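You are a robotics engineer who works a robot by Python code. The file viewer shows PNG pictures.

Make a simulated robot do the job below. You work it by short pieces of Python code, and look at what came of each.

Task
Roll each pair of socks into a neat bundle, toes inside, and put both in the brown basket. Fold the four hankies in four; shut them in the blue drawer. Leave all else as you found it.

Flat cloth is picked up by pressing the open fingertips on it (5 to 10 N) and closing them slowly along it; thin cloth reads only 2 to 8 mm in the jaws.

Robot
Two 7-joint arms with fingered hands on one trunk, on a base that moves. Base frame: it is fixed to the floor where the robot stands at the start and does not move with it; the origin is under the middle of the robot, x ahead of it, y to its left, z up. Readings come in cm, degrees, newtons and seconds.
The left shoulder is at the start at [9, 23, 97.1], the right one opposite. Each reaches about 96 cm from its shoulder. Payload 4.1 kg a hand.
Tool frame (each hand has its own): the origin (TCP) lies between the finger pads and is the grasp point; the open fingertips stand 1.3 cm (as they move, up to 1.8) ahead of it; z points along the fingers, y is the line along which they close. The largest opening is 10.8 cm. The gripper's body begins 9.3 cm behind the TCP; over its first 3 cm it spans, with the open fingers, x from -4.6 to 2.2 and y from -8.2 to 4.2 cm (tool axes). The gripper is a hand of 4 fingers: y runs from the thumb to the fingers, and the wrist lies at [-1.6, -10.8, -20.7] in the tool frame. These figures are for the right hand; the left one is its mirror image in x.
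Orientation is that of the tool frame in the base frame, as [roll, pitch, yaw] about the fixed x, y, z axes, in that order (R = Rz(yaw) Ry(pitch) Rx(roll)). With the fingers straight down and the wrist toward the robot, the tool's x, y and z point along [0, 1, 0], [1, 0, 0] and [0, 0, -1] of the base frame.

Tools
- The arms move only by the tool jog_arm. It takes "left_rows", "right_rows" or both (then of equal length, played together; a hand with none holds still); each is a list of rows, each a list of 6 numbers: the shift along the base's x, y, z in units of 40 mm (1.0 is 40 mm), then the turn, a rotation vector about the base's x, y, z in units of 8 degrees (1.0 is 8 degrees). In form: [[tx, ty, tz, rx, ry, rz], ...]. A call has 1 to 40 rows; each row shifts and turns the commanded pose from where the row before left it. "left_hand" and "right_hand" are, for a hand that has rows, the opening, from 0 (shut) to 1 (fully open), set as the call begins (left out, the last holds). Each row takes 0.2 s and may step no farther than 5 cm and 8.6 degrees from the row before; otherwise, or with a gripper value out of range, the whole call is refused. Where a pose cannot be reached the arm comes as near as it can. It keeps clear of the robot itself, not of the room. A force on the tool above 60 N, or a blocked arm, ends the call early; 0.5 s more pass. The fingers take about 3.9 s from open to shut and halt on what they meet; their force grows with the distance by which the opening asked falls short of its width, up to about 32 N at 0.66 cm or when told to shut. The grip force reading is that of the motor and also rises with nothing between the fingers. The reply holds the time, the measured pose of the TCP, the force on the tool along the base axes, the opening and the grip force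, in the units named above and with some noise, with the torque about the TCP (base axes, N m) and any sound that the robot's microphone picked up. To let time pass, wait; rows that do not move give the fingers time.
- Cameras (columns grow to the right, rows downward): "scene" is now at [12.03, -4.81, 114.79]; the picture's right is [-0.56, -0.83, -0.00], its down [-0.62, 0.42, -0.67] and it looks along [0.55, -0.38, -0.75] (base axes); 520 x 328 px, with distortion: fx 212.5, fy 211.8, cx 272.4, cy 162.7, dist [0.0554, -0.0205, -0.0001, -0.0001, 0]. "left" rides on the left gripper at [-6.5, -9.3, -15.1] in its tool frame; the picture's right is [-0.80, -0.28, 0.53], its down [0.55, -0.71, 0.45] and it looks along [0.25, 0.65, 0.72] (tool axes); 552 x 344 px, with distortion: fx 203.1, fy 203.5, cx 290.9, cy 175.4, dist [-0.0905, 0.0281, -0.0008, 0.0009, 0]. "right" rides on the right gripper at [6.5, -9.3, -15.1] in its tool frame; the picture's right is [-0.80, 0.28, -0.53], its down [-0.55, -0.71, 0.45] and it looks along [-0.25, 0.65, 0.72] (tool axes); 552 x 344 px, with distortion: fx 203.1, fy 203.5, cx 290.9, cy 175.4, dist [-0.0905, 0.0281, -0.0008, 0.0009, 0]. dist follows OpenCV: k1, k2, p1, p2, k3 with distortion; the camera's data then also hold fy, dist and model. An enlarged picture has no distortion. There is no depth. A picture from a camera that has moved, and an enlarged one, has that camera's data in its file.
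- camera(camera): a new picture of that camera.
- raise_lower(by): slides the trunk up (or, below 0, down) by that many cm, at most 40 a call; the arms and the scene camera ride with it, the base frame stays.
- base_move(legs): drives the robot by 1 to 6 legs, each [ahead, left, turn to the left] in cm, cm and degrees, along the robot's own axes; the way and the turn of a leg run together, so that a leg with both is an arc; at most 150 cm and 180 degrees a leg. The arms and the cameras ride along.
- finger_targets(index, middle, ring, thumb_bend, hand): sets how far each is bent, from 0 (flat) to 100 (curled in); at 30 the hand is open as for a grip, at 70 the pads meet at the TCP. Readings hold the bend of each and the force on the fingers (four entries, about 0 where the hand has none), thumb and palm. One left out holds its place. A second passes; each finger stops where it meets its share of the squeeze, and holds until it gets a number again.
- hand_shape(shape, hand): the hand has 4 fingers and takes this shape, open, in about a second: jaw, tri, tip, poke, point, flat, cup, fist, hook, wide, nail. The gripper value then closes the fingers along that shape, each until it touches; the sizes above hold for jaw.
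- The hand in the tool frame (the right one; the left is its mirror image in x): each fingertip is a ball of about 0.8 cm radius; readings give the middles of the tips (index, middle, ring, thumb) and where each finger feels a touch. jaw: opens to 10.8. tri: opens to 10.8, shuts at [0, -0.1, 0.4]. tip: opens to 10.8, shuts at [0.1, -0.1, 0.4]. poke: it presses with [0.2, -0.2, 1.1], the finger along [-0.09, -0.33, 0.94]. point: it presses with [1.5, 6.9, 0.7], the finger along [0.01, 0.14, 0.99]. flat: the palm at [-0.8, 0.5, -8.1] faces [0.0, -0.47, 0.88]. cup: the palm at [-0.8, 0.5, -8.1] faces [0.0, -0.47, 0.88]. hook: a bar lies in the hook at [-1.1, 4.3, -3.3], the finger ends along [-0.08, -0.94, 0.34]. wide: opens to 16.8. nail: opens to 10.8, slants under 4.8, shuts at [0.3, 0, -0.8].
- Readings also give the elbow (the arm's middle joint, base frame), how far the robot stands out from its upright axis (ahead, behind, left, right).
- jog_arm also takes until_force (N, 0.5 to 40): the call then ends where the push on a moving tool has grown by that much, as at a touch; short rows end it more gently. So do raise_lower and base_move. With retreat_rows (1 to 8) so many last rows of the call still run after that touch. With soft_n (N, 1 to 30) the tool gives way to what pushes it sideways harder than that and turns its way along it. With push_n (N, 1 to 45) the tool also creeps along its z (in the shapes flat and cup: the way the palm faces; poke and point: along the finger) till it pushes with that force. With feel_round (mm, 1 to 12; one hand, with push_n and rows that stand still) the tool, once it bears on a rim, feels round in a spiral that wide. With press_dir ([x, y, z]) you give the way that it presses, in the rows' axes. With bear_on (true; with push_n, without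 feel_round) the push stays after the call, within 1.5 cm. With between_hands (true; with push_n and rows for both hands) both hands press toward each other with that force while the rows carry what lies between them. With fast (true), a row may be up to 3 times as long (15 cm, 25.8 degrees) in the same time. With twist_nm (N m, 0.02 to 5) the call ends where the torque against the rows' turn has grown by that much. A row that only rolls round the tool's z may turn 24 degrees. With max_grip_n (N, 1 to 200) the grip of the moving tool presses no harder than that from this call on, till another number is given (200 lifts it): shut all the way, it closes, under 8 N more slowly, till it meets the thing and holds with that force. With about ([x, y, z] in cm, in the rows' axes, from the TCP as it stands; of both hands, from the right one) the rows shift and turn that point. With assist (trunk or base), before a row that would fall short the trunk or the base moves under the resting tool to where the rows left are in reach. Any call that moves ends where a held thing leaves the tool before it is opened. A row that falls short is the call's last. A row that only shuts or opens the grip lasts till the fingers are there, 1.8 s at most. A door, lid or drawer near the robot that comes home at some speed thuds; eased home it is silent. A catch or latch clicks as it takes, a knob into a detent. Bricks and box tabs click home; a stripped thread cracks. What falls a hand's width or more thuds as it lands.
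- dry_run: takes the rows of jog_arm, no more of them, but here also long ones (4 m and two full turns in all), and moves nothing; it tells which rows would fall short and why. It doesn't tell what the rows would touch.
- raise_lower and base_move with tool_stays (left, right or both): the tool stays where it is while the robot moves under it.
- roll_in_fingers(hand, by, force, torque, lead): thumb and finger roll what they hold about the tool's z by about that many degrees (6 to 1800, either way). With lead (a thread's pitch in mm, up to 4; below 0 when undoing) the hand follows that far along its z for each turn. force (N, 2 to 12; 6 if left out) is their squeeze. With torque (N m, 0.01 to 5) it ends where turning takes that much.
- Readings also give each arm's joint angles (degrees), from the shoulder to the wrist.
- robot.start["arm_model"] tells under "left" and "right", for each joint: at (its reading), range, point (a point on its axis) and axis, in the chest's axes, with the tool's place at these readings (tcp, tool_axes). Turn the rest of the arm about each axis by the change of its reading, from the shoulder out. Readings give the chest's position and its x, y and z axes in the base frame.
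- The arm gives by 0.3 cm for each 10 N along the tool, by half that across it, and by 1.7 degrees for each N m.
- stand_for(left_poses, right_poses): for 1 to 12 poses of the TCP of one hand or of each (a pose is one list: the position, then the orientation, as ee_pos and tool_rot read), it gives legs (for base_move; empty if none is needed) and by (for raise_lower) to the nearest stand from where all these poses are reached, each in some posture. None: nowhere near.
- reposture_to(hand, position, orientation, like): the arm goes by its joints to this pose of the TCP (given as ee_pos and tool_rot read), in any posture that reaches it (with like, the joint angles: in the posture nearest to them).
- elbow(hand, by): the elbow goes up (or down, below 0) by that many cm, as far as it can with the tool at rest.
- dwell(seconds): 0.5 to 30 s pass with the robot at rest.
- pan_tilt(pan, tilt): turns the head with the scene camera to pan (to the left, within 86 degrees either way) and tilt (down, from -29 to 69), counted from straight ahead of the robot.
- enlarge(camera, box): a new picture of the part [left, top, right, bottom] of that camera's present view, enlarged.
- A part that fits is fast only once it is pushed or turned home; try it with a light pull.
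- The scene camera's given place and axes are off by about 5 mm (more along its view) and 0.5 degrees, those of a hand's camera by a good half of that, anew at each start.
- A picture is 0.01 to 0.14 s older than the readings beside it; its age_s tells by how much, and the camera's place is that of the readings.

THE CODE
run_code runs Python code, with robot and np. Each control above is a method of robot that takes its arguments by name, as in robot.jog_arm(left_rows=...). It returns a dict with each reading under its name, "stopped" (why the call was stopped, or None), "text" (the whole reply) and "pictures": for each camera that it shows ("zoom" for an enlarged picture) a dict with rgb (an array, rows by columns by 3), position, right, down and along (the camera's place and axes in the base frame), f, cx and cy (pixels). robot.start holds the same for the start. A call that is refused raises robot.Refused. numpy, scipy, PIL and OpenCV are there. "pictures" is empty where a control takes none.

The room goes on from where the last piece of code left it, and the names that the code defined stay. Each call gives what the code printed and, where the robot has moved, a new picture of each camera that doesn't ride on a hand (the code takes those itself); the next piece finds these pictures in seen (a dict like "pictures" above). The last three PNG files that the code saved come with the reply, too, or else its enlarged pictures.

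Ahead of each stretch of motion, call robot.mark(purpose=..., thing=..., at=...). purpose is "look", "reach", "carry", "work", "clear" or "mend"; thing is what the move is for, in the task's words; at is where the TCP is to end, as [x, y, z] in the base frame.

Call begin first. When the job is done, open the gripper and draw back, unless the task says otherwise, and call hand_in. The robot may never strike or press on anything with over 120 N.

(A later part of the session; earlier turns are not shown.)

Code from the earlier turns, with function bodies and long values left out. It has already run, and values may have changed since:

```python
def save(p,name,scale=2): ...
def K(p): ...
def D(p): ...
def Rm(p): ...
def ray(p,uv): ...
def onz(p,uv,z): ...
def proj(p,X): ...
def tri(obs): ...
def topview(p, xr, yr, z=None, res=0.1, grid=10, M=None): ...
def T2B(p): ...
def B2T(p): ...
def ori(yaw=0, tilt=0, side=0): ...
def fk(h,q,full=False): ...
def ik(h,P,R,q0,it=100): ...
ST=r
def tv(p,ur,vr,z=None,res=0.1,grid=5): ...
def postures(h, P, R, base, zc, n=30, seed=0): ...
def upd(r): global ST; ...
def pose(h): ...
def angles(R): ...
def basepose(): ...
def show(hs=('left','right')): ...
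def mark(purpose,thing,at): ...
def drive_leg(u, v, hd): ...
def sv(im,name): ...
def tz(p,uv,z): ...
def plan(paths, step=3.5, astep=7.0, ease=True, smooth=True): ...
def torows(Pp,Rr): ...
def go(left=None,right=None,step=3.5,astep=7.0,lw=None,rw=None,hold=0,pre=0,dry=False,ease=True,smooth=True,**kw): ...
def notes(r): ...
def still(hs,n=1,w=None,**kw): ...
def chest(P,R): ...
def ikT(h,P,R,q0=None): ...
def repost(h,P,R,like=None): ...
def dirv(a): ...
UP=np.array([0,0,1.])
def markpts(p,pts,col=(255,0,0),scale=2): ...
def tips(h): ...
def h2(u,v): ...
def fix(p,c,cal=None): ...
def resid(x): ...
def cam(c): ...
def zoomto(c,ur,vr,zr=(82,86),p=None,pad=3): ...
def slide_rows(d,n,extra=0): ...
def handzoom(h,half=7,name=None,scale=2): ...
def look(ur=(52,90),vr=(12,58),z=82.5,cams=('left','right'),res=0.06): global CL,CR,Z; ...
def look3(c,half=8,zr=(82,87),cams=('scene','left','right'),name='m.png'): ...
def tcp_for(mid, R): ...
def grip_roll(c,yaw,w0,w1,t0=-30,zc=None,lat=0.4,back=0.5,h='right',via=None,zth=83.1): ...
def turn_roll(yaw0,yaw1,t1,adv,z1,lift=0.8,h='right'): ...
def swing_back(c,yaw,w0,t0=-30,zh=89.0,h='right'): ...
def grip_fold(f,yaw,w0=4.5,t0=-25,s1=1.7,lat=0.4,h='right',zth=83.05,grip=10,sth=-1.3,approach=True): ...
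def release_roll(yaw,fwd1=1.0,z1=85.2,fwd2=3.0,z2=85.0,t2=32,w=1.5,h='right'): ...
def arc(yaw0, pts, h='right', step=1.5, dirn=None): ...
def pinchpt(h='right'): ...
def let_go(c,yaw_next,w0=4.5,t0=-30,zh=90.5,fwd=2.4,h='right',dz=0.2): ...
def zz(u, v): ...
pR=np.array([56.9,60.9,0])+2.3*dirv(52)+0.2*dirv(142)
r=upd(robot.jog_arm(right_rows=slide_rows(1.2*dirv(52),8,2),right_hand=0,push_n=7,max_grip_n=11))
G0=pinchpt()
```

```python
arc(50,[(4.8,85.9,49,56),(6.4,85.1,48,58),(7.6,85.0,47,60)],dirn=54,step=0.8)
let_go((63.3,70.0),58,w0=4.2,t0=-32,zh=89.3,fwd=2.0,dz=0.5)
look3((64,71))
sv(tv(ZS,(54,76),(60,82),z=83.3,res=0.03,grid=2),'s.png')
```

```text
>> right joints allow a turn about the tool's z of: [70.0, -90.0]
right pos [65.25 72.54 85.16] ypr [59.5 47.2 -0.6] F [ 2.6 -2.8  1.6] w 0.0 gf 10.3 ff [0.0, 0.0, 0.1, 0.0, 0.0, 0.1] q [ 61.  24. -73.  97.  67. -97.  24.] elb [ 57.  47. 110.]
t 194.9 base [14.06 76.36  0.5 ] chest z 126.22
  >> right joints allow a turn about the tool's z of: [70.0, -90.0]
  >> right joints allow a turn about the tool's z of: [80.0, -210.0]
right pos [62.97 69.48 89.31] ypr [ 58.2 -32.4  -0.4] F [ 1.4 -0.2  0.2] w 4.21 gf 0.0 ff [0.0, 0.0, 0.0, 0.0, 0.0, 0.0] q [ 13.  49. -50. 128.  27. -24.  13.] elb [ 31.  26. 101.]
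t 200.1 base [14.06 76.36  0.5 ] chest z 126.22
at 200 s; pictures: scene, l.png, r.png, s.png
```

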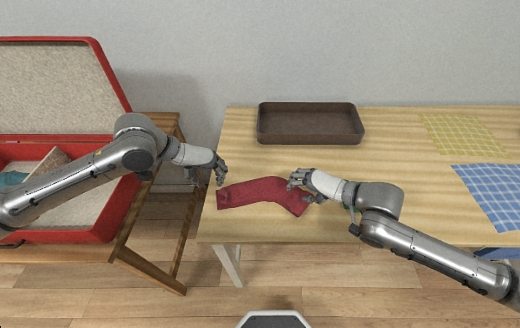

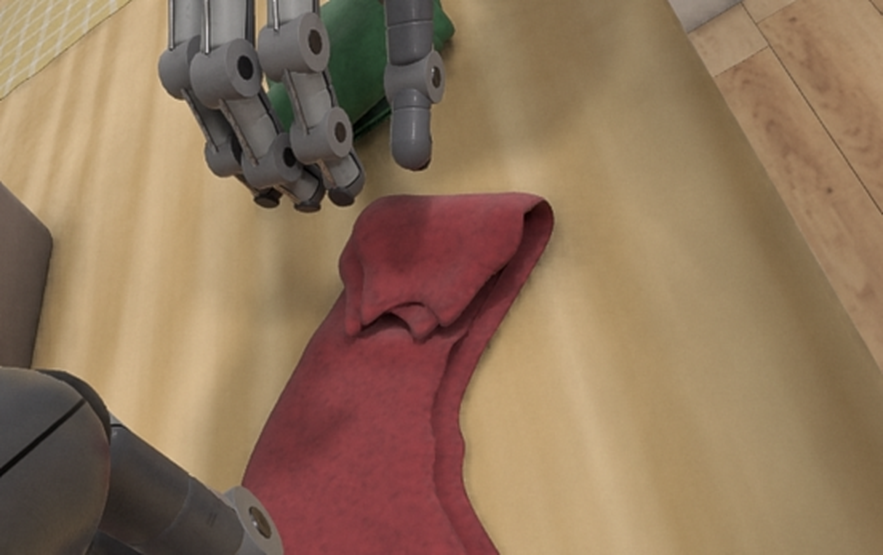

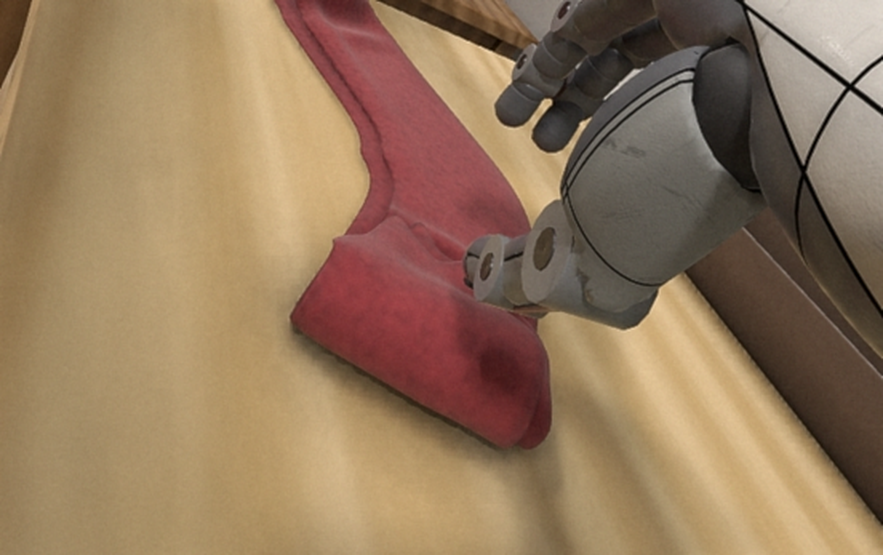

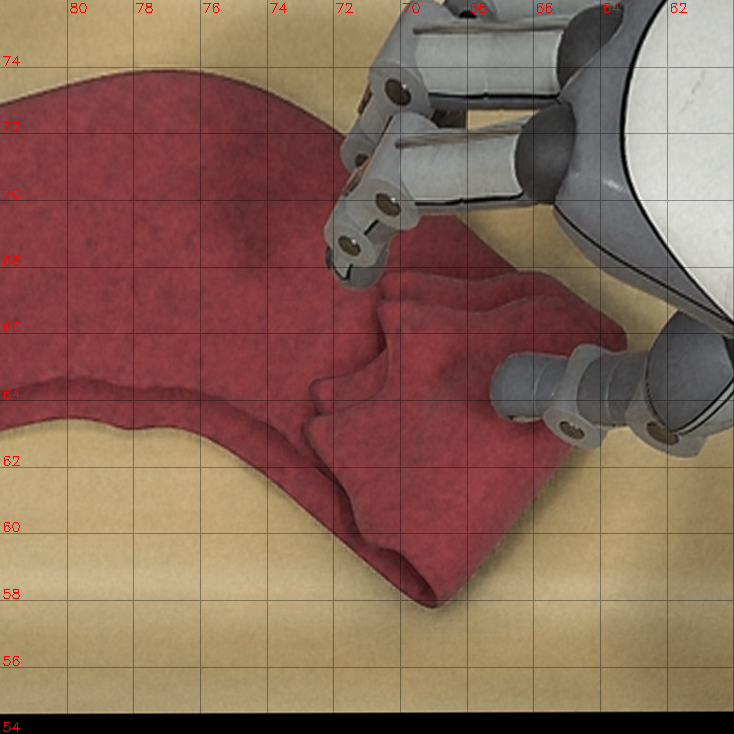

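```python
mark('work','red socks: roll',(67,75,85.3))
grip_fold((61.3,66.1),50,w0=3.6,t0=-33,s1=1.0,sth=-1.2,lat=0.3)
G0=pinchpt()
arc(50,[(1.0,86.5,-5,52),(3.5,88.9,25,55),(6.0,88.6,49,58)],dirn=55)
look3((65,71),zr=(82,90),half=7)
```

```text
>> right joints allow a turn about the tool's z of: [60.0, -230.0]
right pos [61.65 67.   84.05] ypr [ 49.8 -33.    0.2] F [3.  1.7 5.4] w 0.0 gf 8.2 ff [0.0, 0.1, 0.0, 0.0, 3.4, 0.0] q [  1.  43. -45. 124.  18. -21.  12.] elb [24. 28. 97.]
t 203.8 base [14.06 76.36  0.5 ] chest z 126.23
[[0.96, 0.27, 0.5], [-0.89, 0.5, 0.64], [-2.86, 0.11, 0.08], [0.04, -1.34, 0.41]]
  >> right joints allow a turn about the tool's z of: [70.0, -90.0]
right pos [65.33 72.35 88.61] ypr [58.5 49.2  0.3] F [ 2.1 -2.1  3. ] w 0.0 gf 10.5 ff [0.0, 0.1, 0.1, 0.0, 0.0, 0.0] q [  63.   24.  -71.   98.   72. -102.   26.] elb [ 58.  47. 112.]
t 207.0 base [14.06 76.36  0.5 ] chest z 126.21
at 207 s; pictures: scene, s.png, l.png, r.png
```

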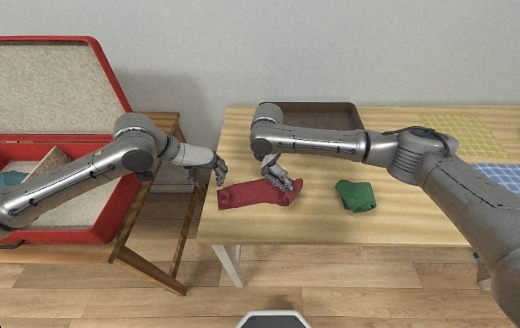

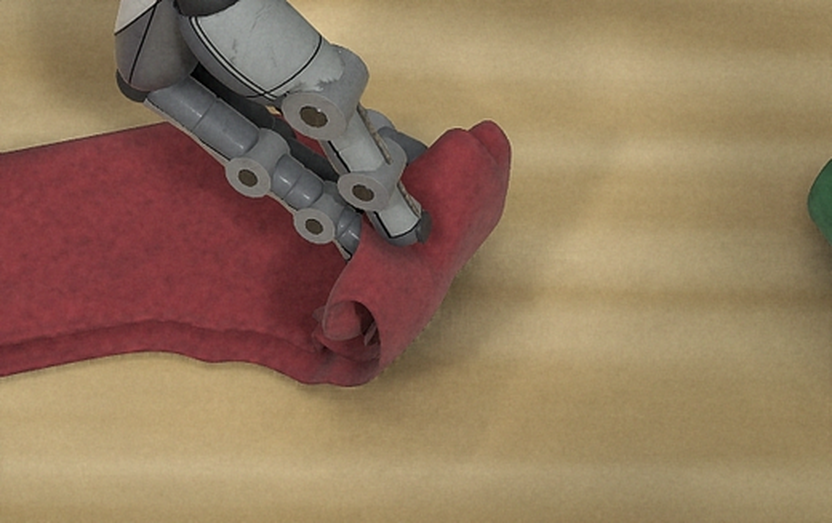

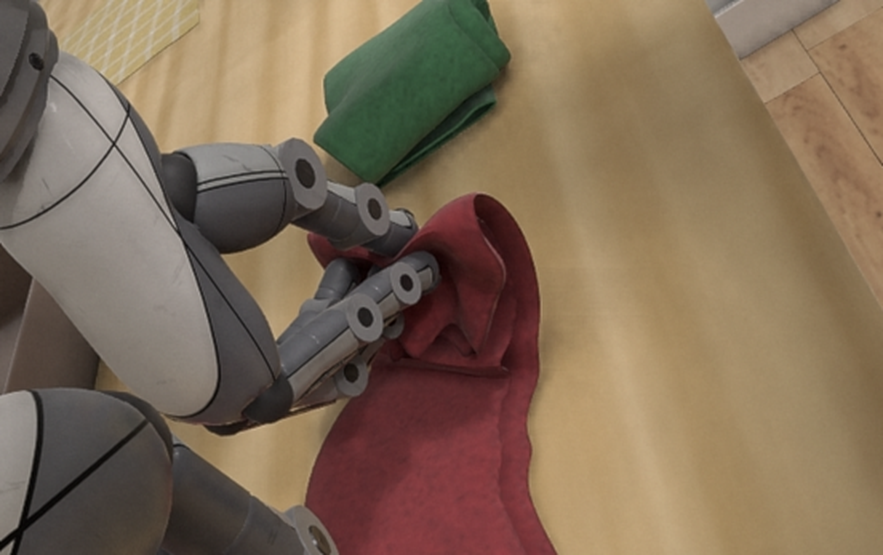

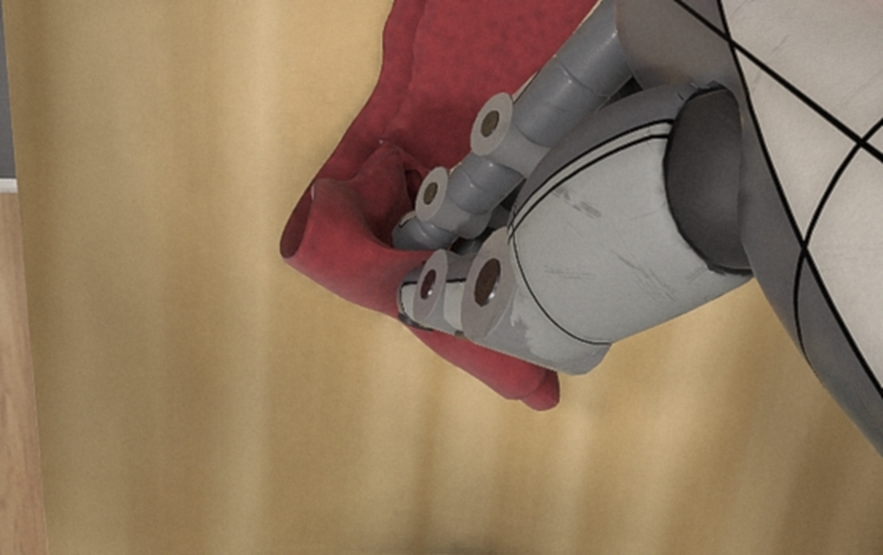

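```python
def arc2(pts,dirn,left=None,step=0.8):
    wp=[]
    for s,z,t,y in pts:
        Rr=ori(y,t); m=G0+s*dirv(dirn); m[2]=z; wp.append((tcp_for(m,Rr),Rr))
    go(right=wp,left=left,step=step,astep=7.5); show(['right'])
arc2([(7.0,86.6,49,60),(8.8,85.5,49,62),(10.3,85.1,48,65)],56,left=[((64.5,98,93),ori(-74)),((64.5,100,93),ori(-74)),((64.5,102,93),ori(-74))])
look3((66,74),zr=(82,88),half=7)
```

```text
>> left joints allow a turn about the tool's z of: [190.0, -110.0]
  >> right joints allow a turn about the tool's z of: [80.0, -70.0]
right pos [67.66 75.94 85.22] ypr [64.7 47.9 -0.1] F [ 3.6 -1.9  3.4] w 0.0 gf 10.2 ff [0.0, 0.1, 0.1, 0.1, 0.0, 0.1] q [ 64.  17. -74.  88.  68. -96.  16.] elb [ 58.  51. 111.]
t 209.5 base [14.06 76.36  0.5 ] chest z 126.21
at 210 s; pictures: scene, s.png, l.png, r.png
```

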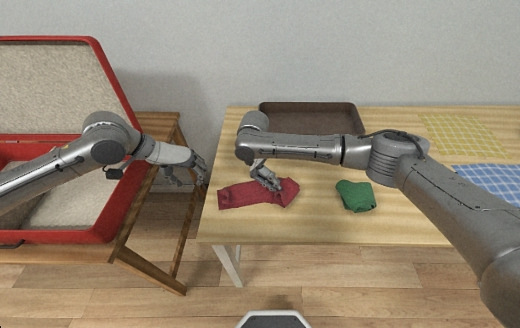

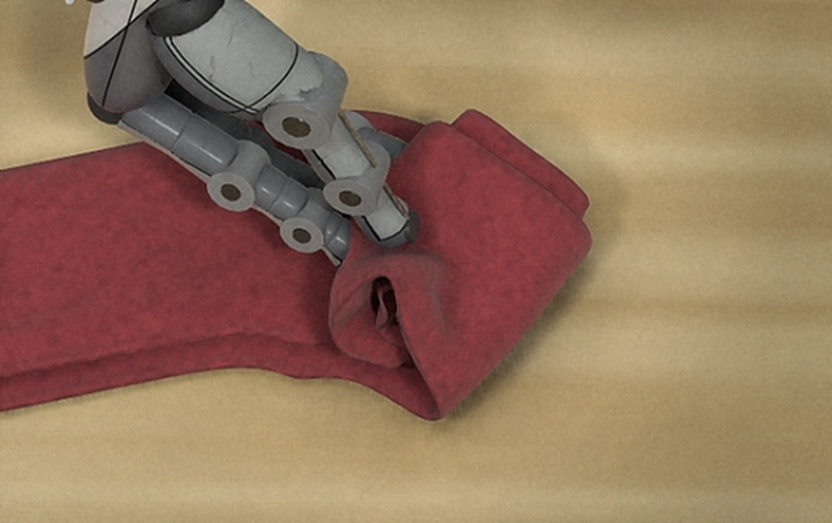

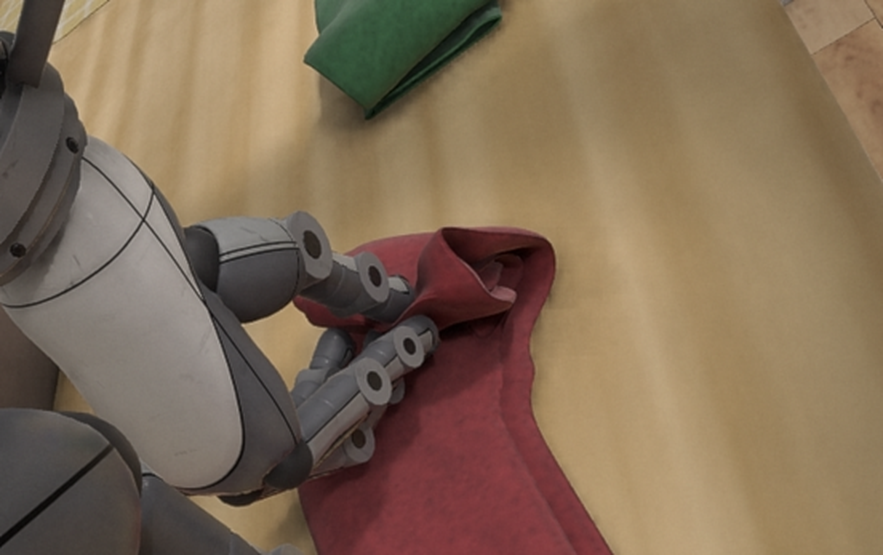

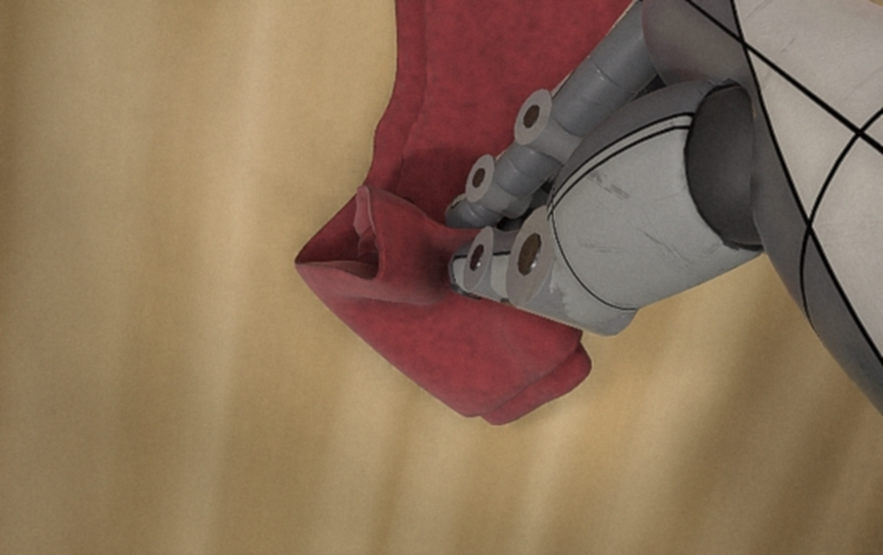

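```python
let_go((65.5,72.0),60,w0=4.6,t0=-32,zh=89.8,fwd=2.2,dz=0.5)
look3((66,74))
sv(tv(ZS,(56,78),(64,86),z=83.5,res=0.03,grid=2),'s.png')
```

```text
>> right joints allow a turn about the tool's z of: [80.0, -60.0]
  >> right joints allow a turn about the tool's z of: [80.0, -30.0]
right pos [65.22 71.46 89.8 ] ypr [ 60.1 -32.1   0.2] F [ 0.9 -0.1 -0.7] w 4.59 gf 0.1 ff [0.0, 0.0, 0.1, 0.0, 0.0, 0.0] q [ 17.  47. -50. 125.  34. -26.   9.] elb [ 34.  27. 100.]
t 215.1 base [14.06 76.36  0.5 ] chest z 126.12
at 215 s; pictures: scene, l.png, r.png, s.png
```

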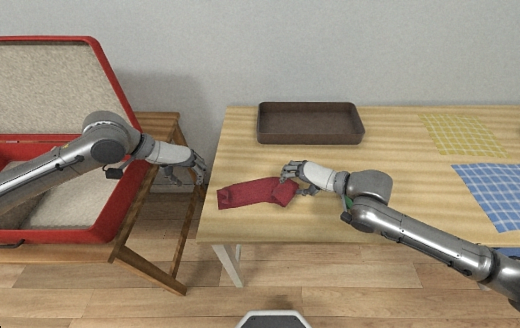

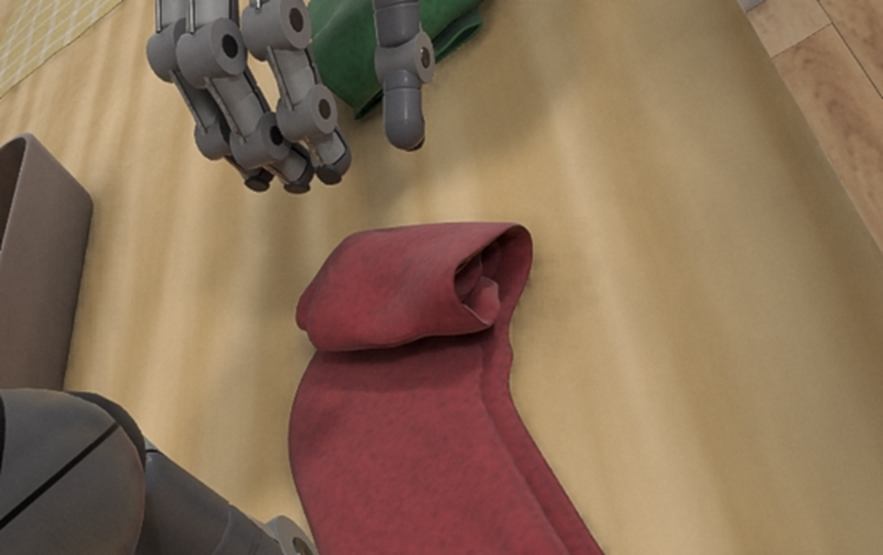

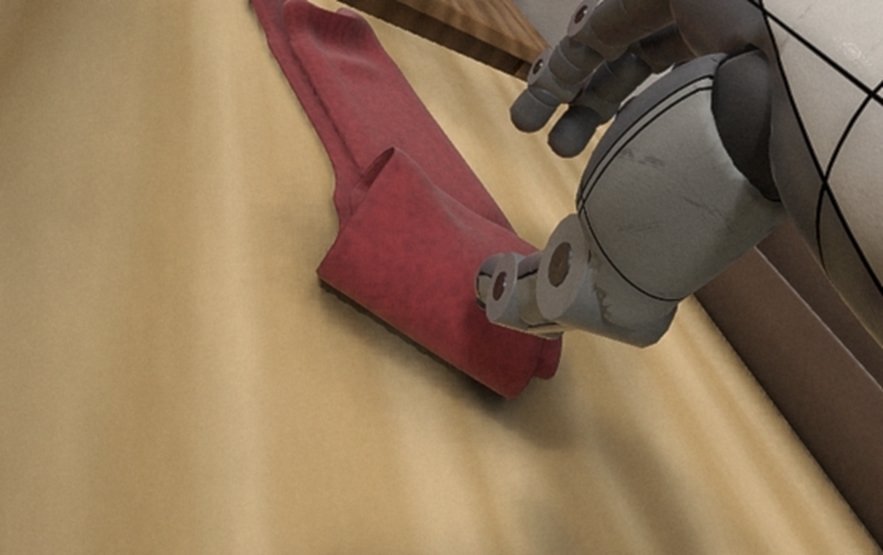

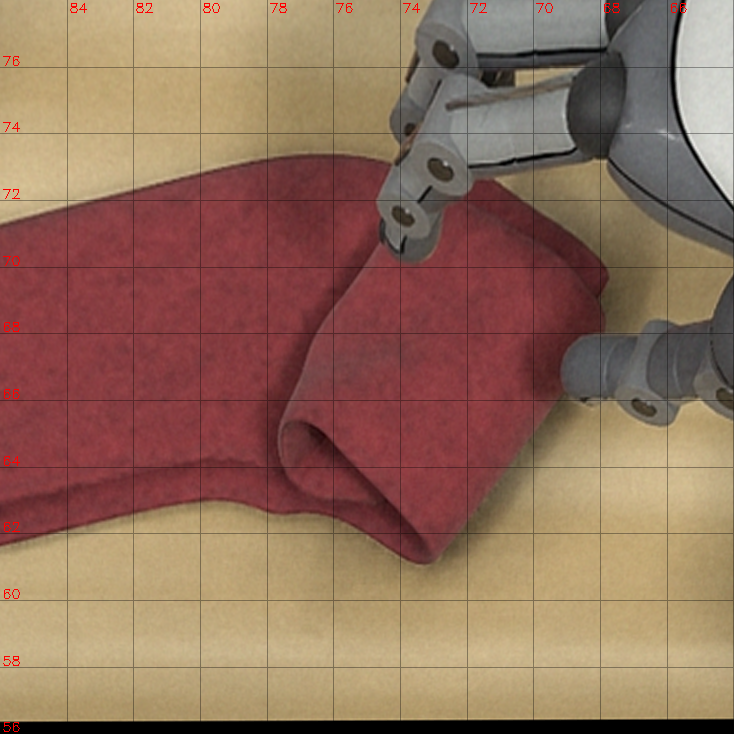

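```python
mark('work','red socks: roll',(67.8,81.5,85.5))
grip_fold((65.0,70.3),59,w0=4.4,t0=-33,s1=1.4,sth=-1.2,lat=0.2)
G0=pinchpt()
arc(59,[(1.0,86.5,-5,65),(3.4,88.7,25,73),(6.0,88.4,46,82)],dirn=77)
arc2([(7.0,87.3,47,86),(9.0,86.1,47,91),(10.4,85.4,46,95)],78,left=[((64.5,105,93),ori(-74)),((64.5,108,93),ori(-74)),((64.5,110,93),ori(-74))],step=1.2)
look3((68,80),zr=(82,88),half=8)
```

```text
>> right joints allow a turn about the tool's z of: [70.0, -210.0]
right pos [65.58 71.58 84.17] ypr [ 59.  -33.   -0.2] F [ 1.7 -0.1  6.6] w 0.0 gf 10.4 ff [0.1, 0.0, 0.0, 0.0, 0.1, 0.0] q [ 15.  44. -52. 118.  33. -19.   4.] elb [33. 29. 98.]
t 218.8 base [14.06 76.36  0.5 ] chest z 126.12
[[0.86, 0.75, 0.59], [-1.0, 0.77, 0.51], [-2.84, 0.09, 0.11], [0.0, -1.3, 0.29]]
  >> right joints allow a turn about the tool's z of: [120.0, -80.0]
right pos [66.99 77.82 88.34] ypr [81.7 46.   0.1] F [ 3.  -2.5  1.4] w 0.0 gf 10.5 ff [0.0, 0.0, 0.0, 0.0, 0.0, 0.1] q [ 69.  18. -77.  94.  71. -95.   7.] elb [ 59.  52. 114.]
t 222.1 base [14.06 76.36  0.5 ] chest z 126.12
  >> left joints allow a turn about the tool's z of: [170.0, -120.0]
  >> right joints allow a turn about the tool's z of: [120.0, -60.0]
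right pos [67.73 82.16 85.55] ypr [95.  46.1 -0.4] F [3.9 0.7 2.9] w 0.0 gf 9.9 ff [0.0, 0.0, 0.1, 0.0, 0.1, 0.1] q [ 70.  11. -81.  86.  68. -91.  -5.] elb [ 59.  57. 114.]
t 225.2 base [14.06 76.36  0.5 ] chest z 126.12
at 226 s; pictures: scene, s.png, l.png, r.png
```

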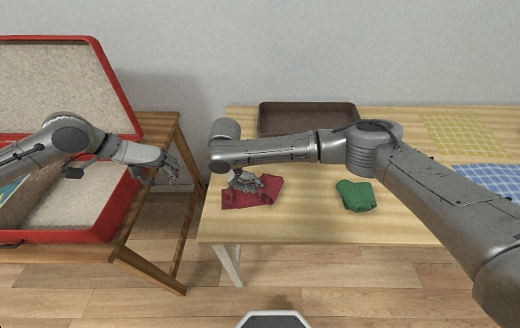

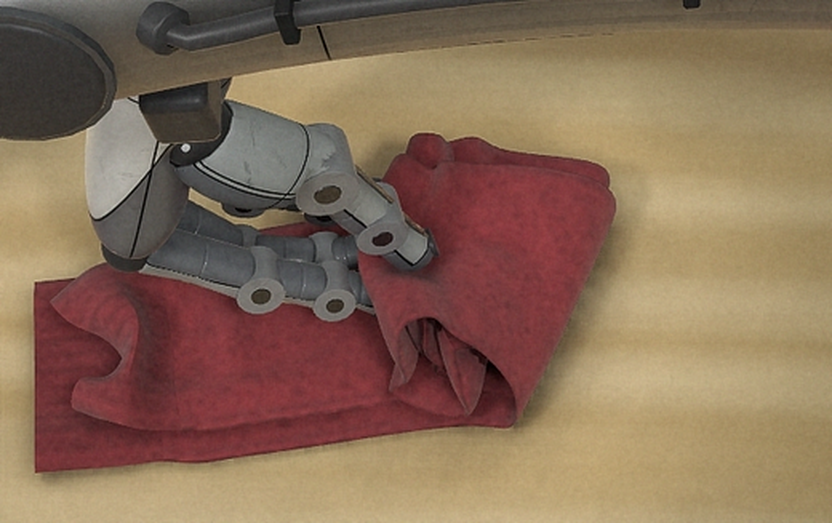

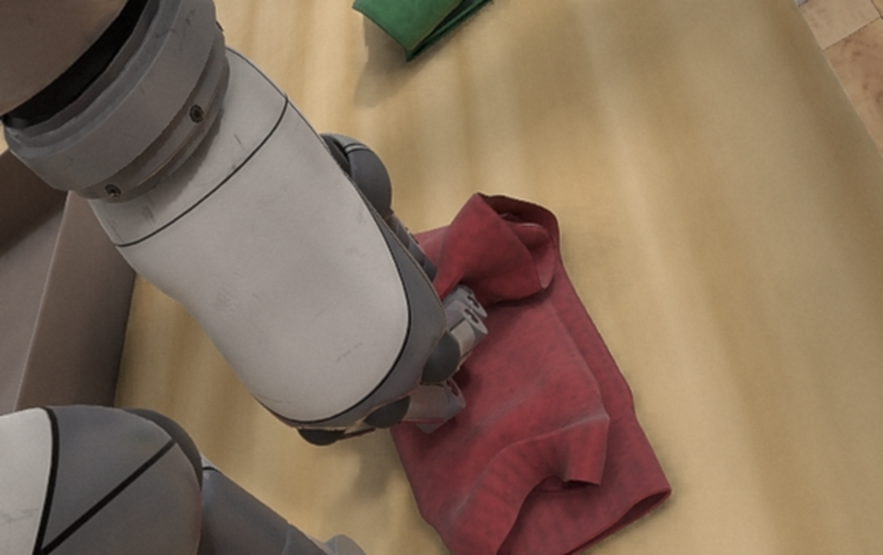

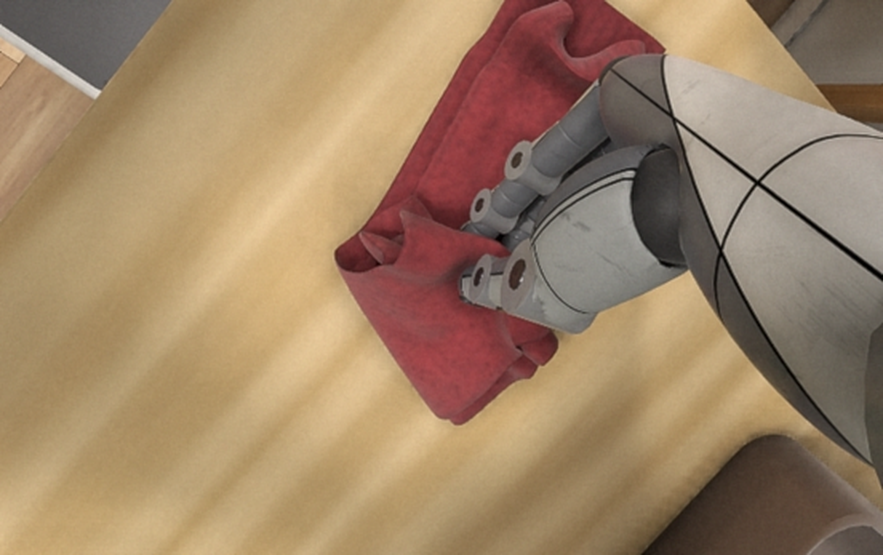

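```python
let_go((67.7,77.0),78,w0=5.0,t0=-32,zh=90.3,fwd=2.4,dz=0.3)
look3((68,81),half=9)
sv(tv(ZS,(57,79),(70,98),z=83.5,res=0.03,grid=2),'s.png')
```

```text
>> right joints allow a turn about the tool's z of: [120.0, -50.0]
  >> right joints allow a turn about the tool's z of: [100.0, -300.0]
right pos [67.62 76.54 90.32] ypr [ 78.1 -32.1  -0.1] F [ 1.3  0.4 -1.4] w 4.56 gf 0.0 ff [0.0, 0.0, 0.0, 0.0, 0.0, 0.0] q [ 30.  42. -48. 116.  78. -33. -29.] elb [ 42.  31. 102.]
t 231.3 base [14.06 76.36  0.5 ] chest z 126.12
at 231 s; pictures: scene, l.png, r.png, s.png
```

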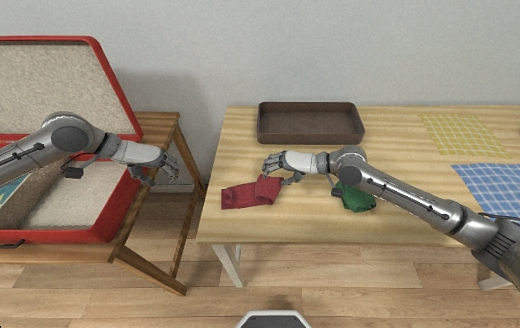

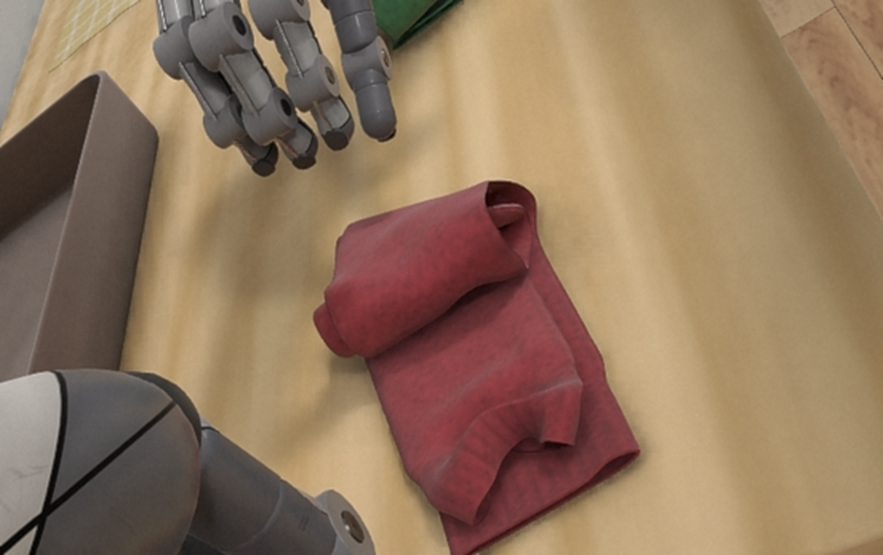

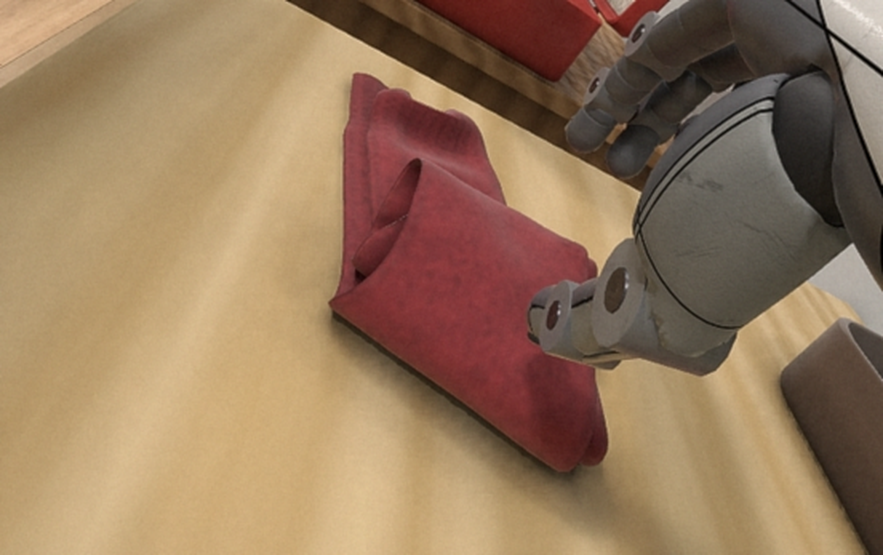

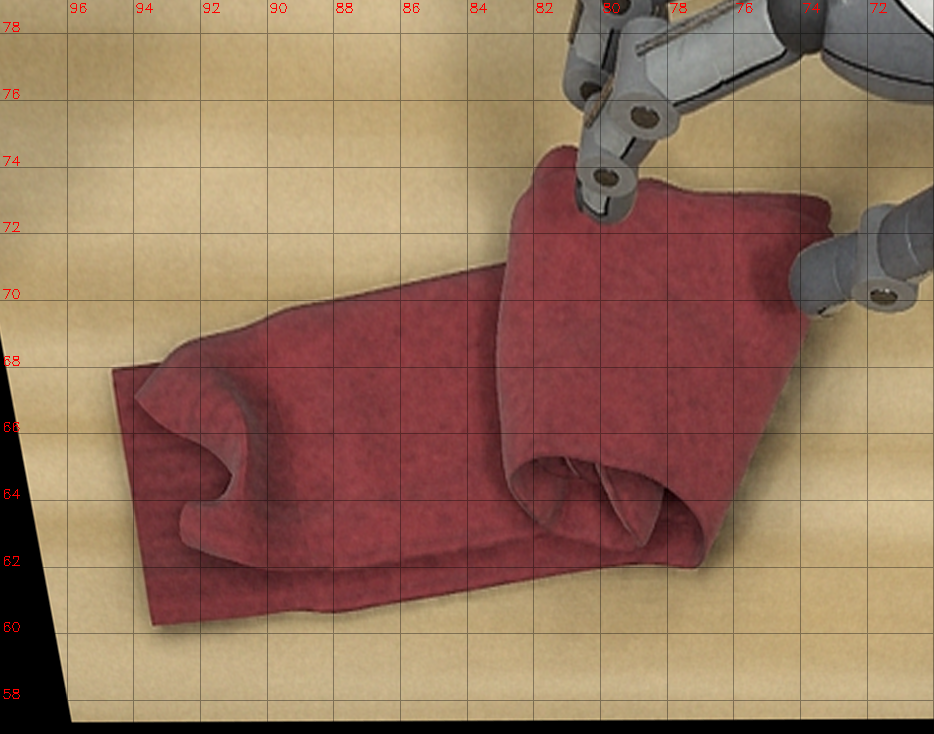

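```python
mark('work','red socks: roll',(66,88.5,86))
grip_fold((67.0,75.2),76,w0=5.4,t0=-33,s1=2.2,sth=-1.2,lat=0.2)
G0=pinchpt()
arc(76,[(1.0,86.7,-5,83),(3.6,89.0,25,90),(6.5,88.8,45,96)],dirn=97)
look3((66,84),zr=(82,90),half=9)
```

```text
>> right joints allow a turn about the tool's z of: [80.0, -300.0]
right pos [67.29 77.19 84.17] ypr [ 75.9 -33.2   0.4] F [-0.4 -1.7  6.9] w 0.0 gf 10.1 ff [0.1, 0.0, 0.0, 0.0, 2.0, 0.0] q [ 26.  39. -50. 110.  80. -28. -37.] elb [40. 32. 99.]
t 235.6 base [14.06 76.36  0.5 ] chest z 126.12
[[0.88, 0.61, 0.52], [-1.02, 0.68, 0.52], [-2.82, 0.22, 0.02], [0.03, -1.38, 0.37]]
  >> right joints allow a turn about the tool's z of: [110.0, -60.0]
right pos [66.52 84.14 88.7 ] ypr [95.9 45.4 -0.4] F [1.8 1.1 2.2] w 0.0 gf 10.0 ff [0.0, 0.0, 0.0, 0.1, 0.1, 0.0] q [ 71.   9. -78.  89.  69. -95.  -4.] elb [ 59.  58. 114.]
t 238.9 base [14.06 76.36  0.5 ] chest z 126.12
at 239 s; pictures: scene, s.png, l.png, r.png
```

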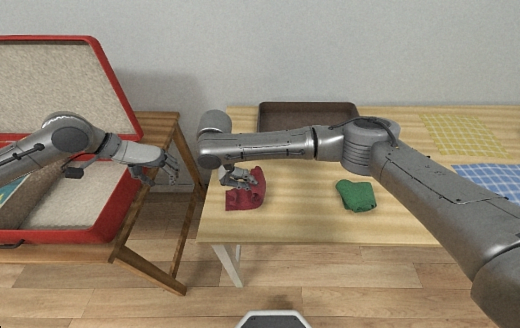

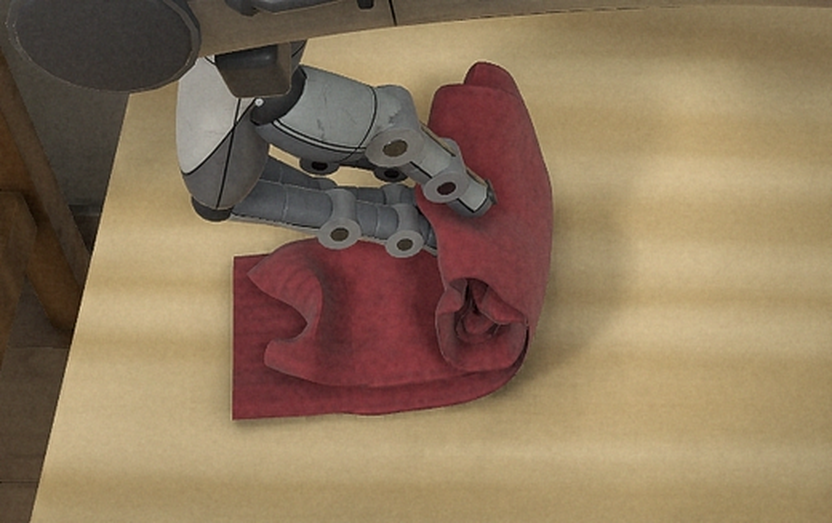

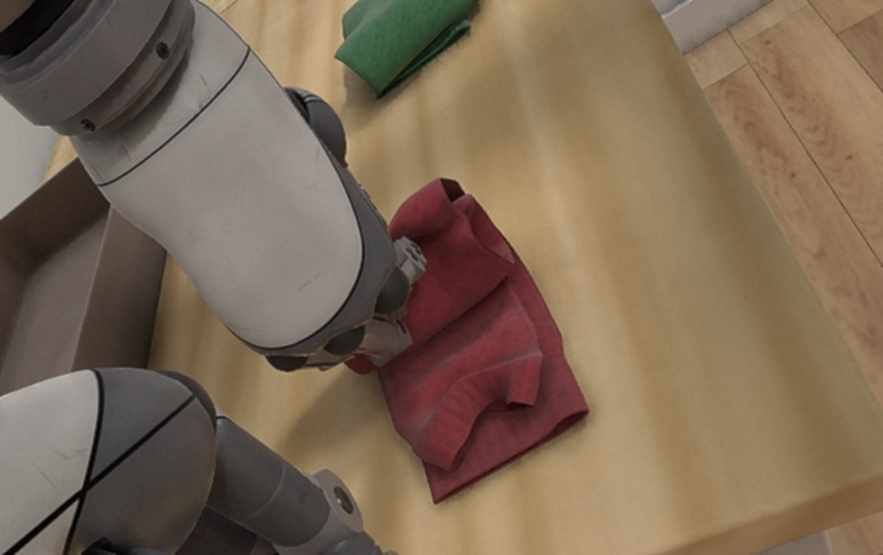

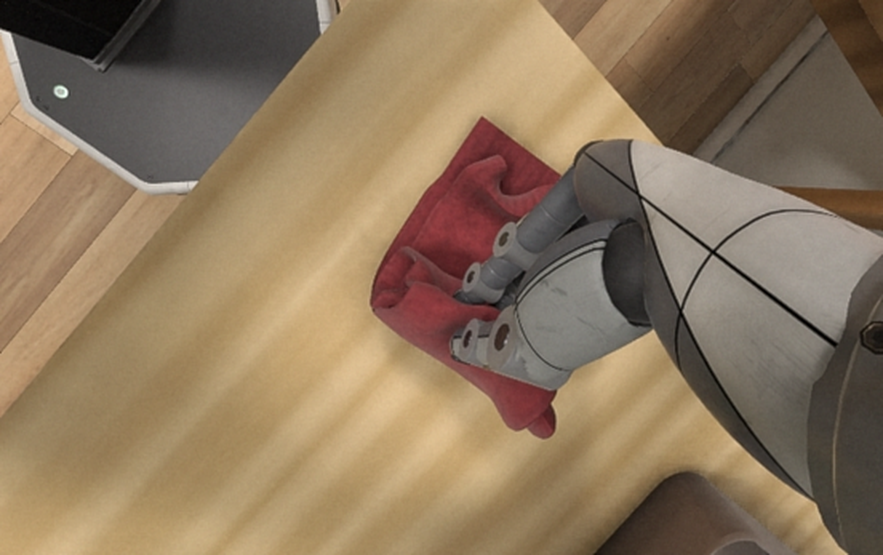

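```python
arc2([(7.3,87.6,46,97),(9.1,86.4,46,98),(10.6,85.7,45,98)],101,step=0.9)
let_go((66.0,84.5),92,w0=5.4,t0=-28,zh=91.0,fwd=2.4,dz=0.3)
look3((66,87),half=9)
sv(tv(ZS,(56,78),(76,100),z=84,res=0.03,grid=2),'s.png')
```

```text
>> right joints allow a turn about the tool's z of: [100.0, -50.0]
right pos [65.24 88.05 85.93] ypr [98.1 44.8  0.1] F [ 2.7 -1.4  2. ] w 0.0 gf 10.0 ff [0.0, 0.0, 0.0, 0.1, 0.0, 0.1] q [ 70.   3. -80.  82.  67. -92.  -5.] elb [ 58.  62. 113.]
t 241.0 base [14.06 76.36  0.5 ] chest z 126.12
  >> right joints allow a turn about the tool's z of: [100.0, -40.0]
  >> right joints allow a turn about the tool's z of: [100.0, -360.0]
right pos [66.03 83.97 91.03] ypr [ 92.2 -27.9  -0.1] F [ 2.5  1.3 -0.1] w 5.35 gf 0.1 ff [0.0, 0.0, 0.0, 0.1, 0.0, 0.0] q [ 37.  32. -48. 110.  84. -47. -36.] elb [ 47.  38. 101.]
t 246.5 base [14.06 76.36  0.5 ] chest z 126.09
at 246 s; pictures: scene, l.png, r.png, s.png
```

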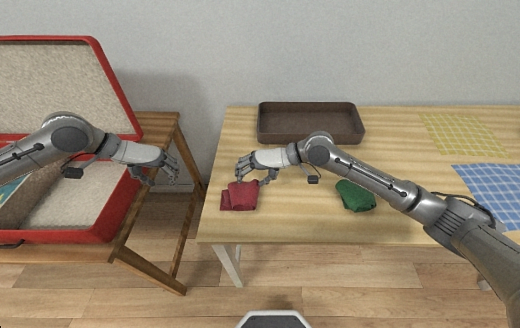

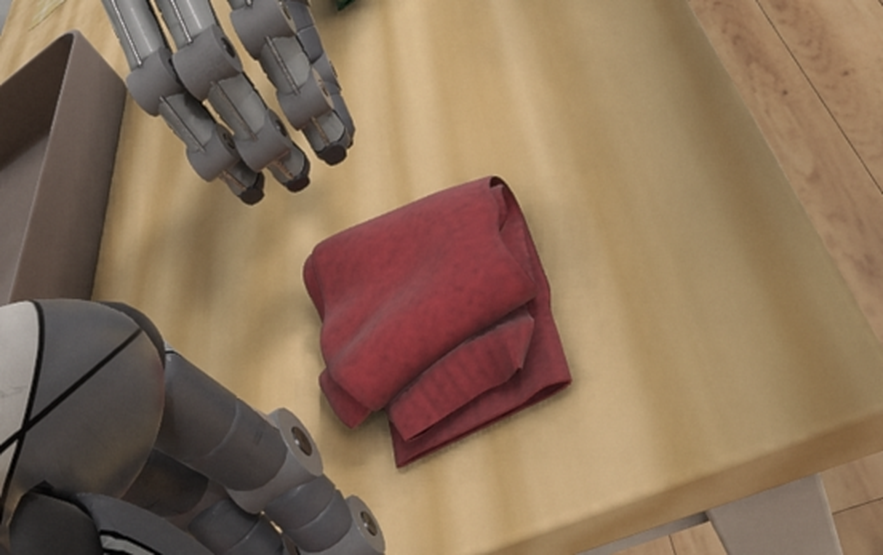

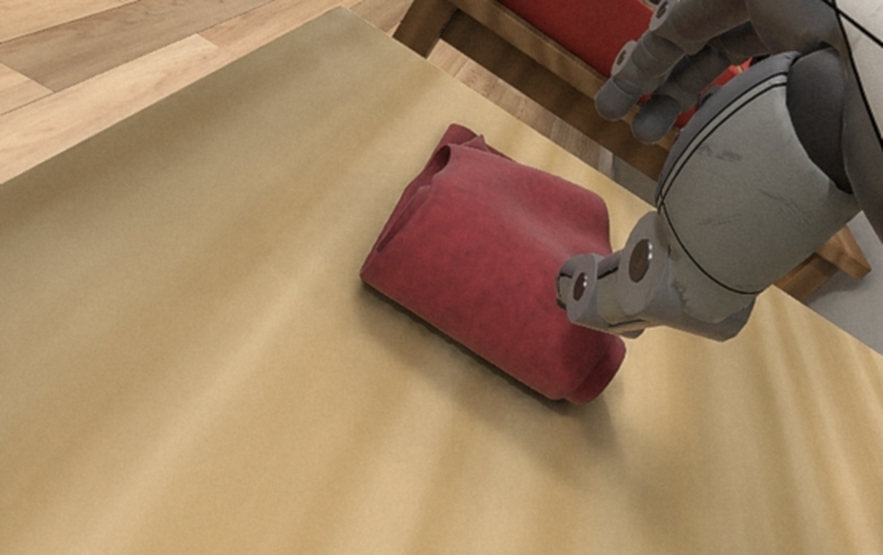

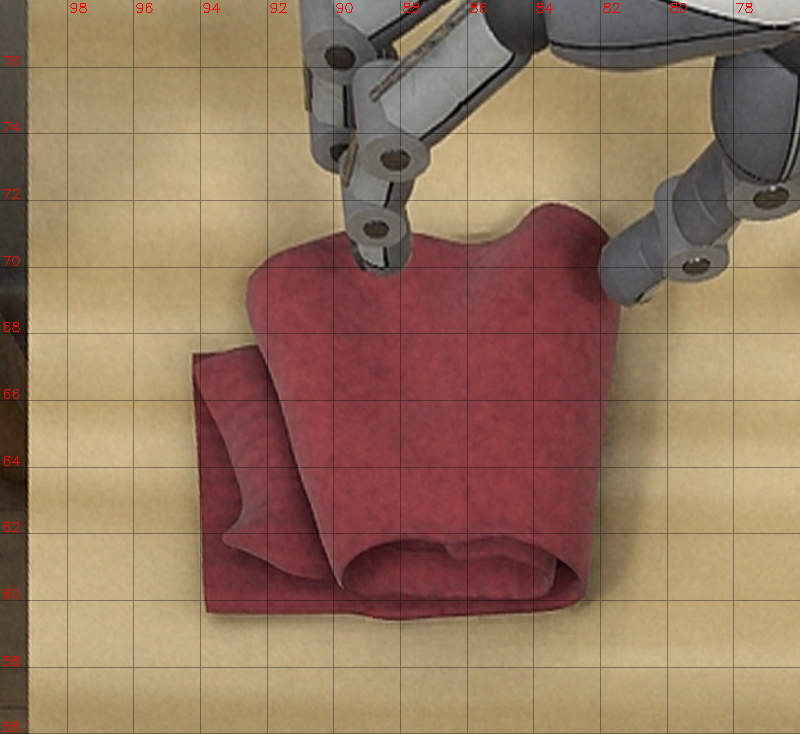

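```python
d=dirv(96); c=np.array([65.3,82.0,0])
mark('work','red socks: roll',c+9.5*d+85.6*UP)
Rr=ori(96,0)
go(right=[(c+2.6*d+88*UP,ori(95,-8)),(c+3.0*d+85.9*UP,Rr),(c+5*d+85.6*UP,Rr),(c+9.0*d+85.6*UP,ori(96,6))],rw=2.4,step=0.9,astep=6)
show(['right'])
look3((66,88),half=9)
```

```text
>> right joints allow a turn about the tool's z of: [110.0, -120.0]
right pos [64.4  90.93 85.59] ypr [96.1  6.1 -0.1] F [ 1.3 -0.7  0.2] w 2.43 gf 0.0 ff [0.0, 0.1, 0.1, 0.1, 0.1, 0.0] q [ 54.  16. -66.  99.  62. -67. -12.] elb [ 55.  50. 105.]
t 249.7 base [14.06 76.36  0.5 ] chest z 126.09
at 252 s; pictures: scene, s.png, l.png, r.png
```

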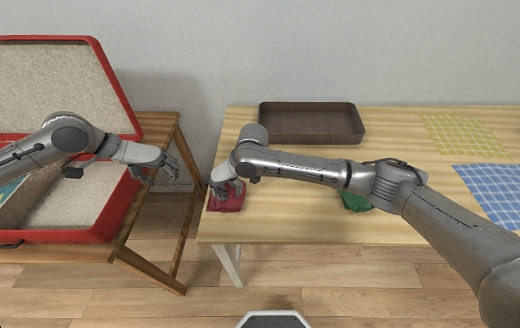

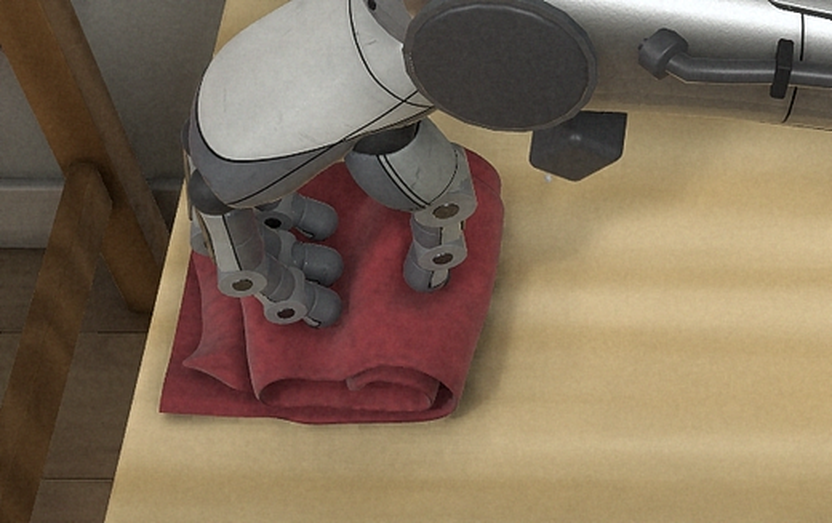

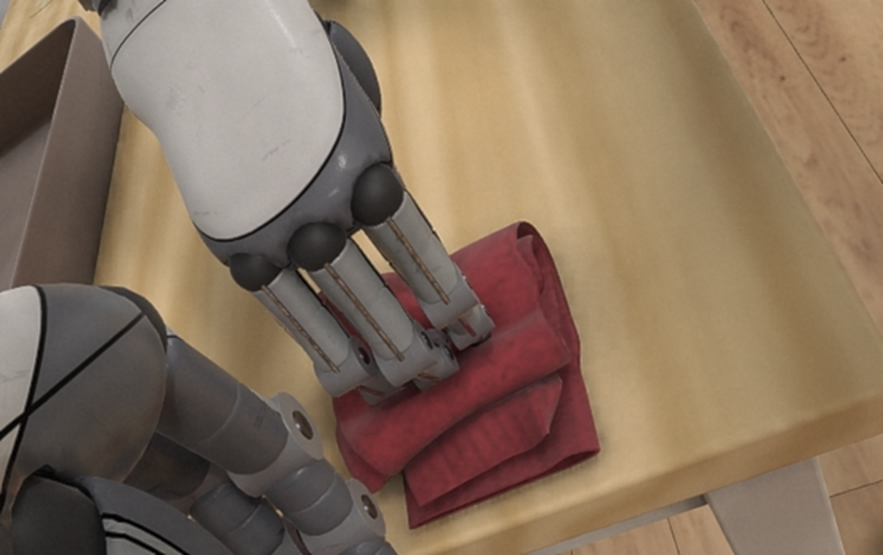

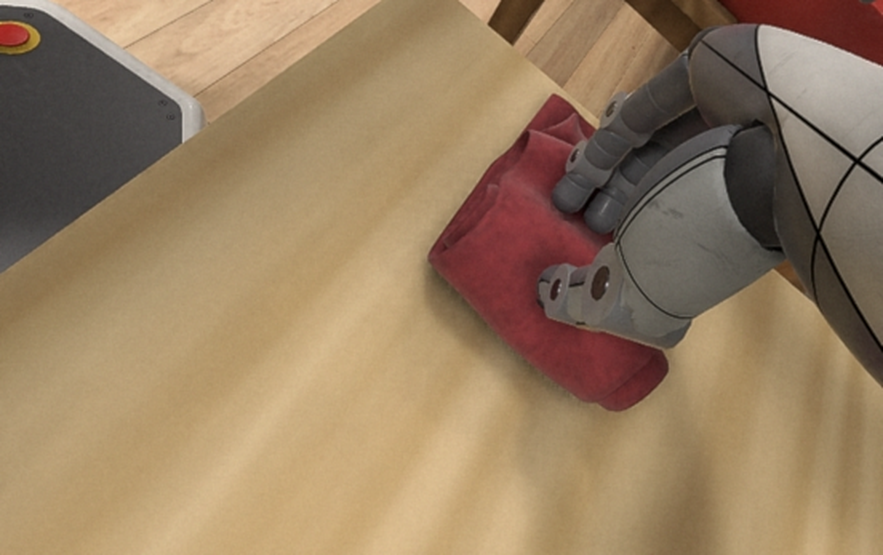

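```python
mark('mend','red socks',c+0*d+85.6*UP)
go(right=[(c+5*d+85.6*UP,Rr),(c+0.5*d+85.6*UP,Rr)],step=1.6)
go(right=[(c+0.3*d+89*UP,ori(94,-10)),(c-0.8*d+91*UP,ori(90,-30))],step=1.8,rw=5.8)
show(['right'])
look3((66,83),half=9)
sv(tv(ZS,(56,78),(72,96),z=84,res=0.03,grid=2),'s.png')
```

```text
>> right joints allow a turn about the tool's z of: [130.0, -170.0]
  >> right joints allow a turn about the tool's z of: [110.0, -360.0]
right pos [65.35 81.21 90.97] ypr [ 89.9 -30.   -0.2] F [ 0.2 -1.3 -0.9] w 5.7 gf 0.1 ff [0.0, 0.1, 0.0, 0.0, 0.1, 0.0] q [ 34.  36. -47. 113.  85. -45. -37.] elb [ 45.  35. 101.]
t 256.0 base [14.06 76.36  0.5 ] chest z 126.09
at 256 s; pictures: scene, l.png, r.png, s.png
```

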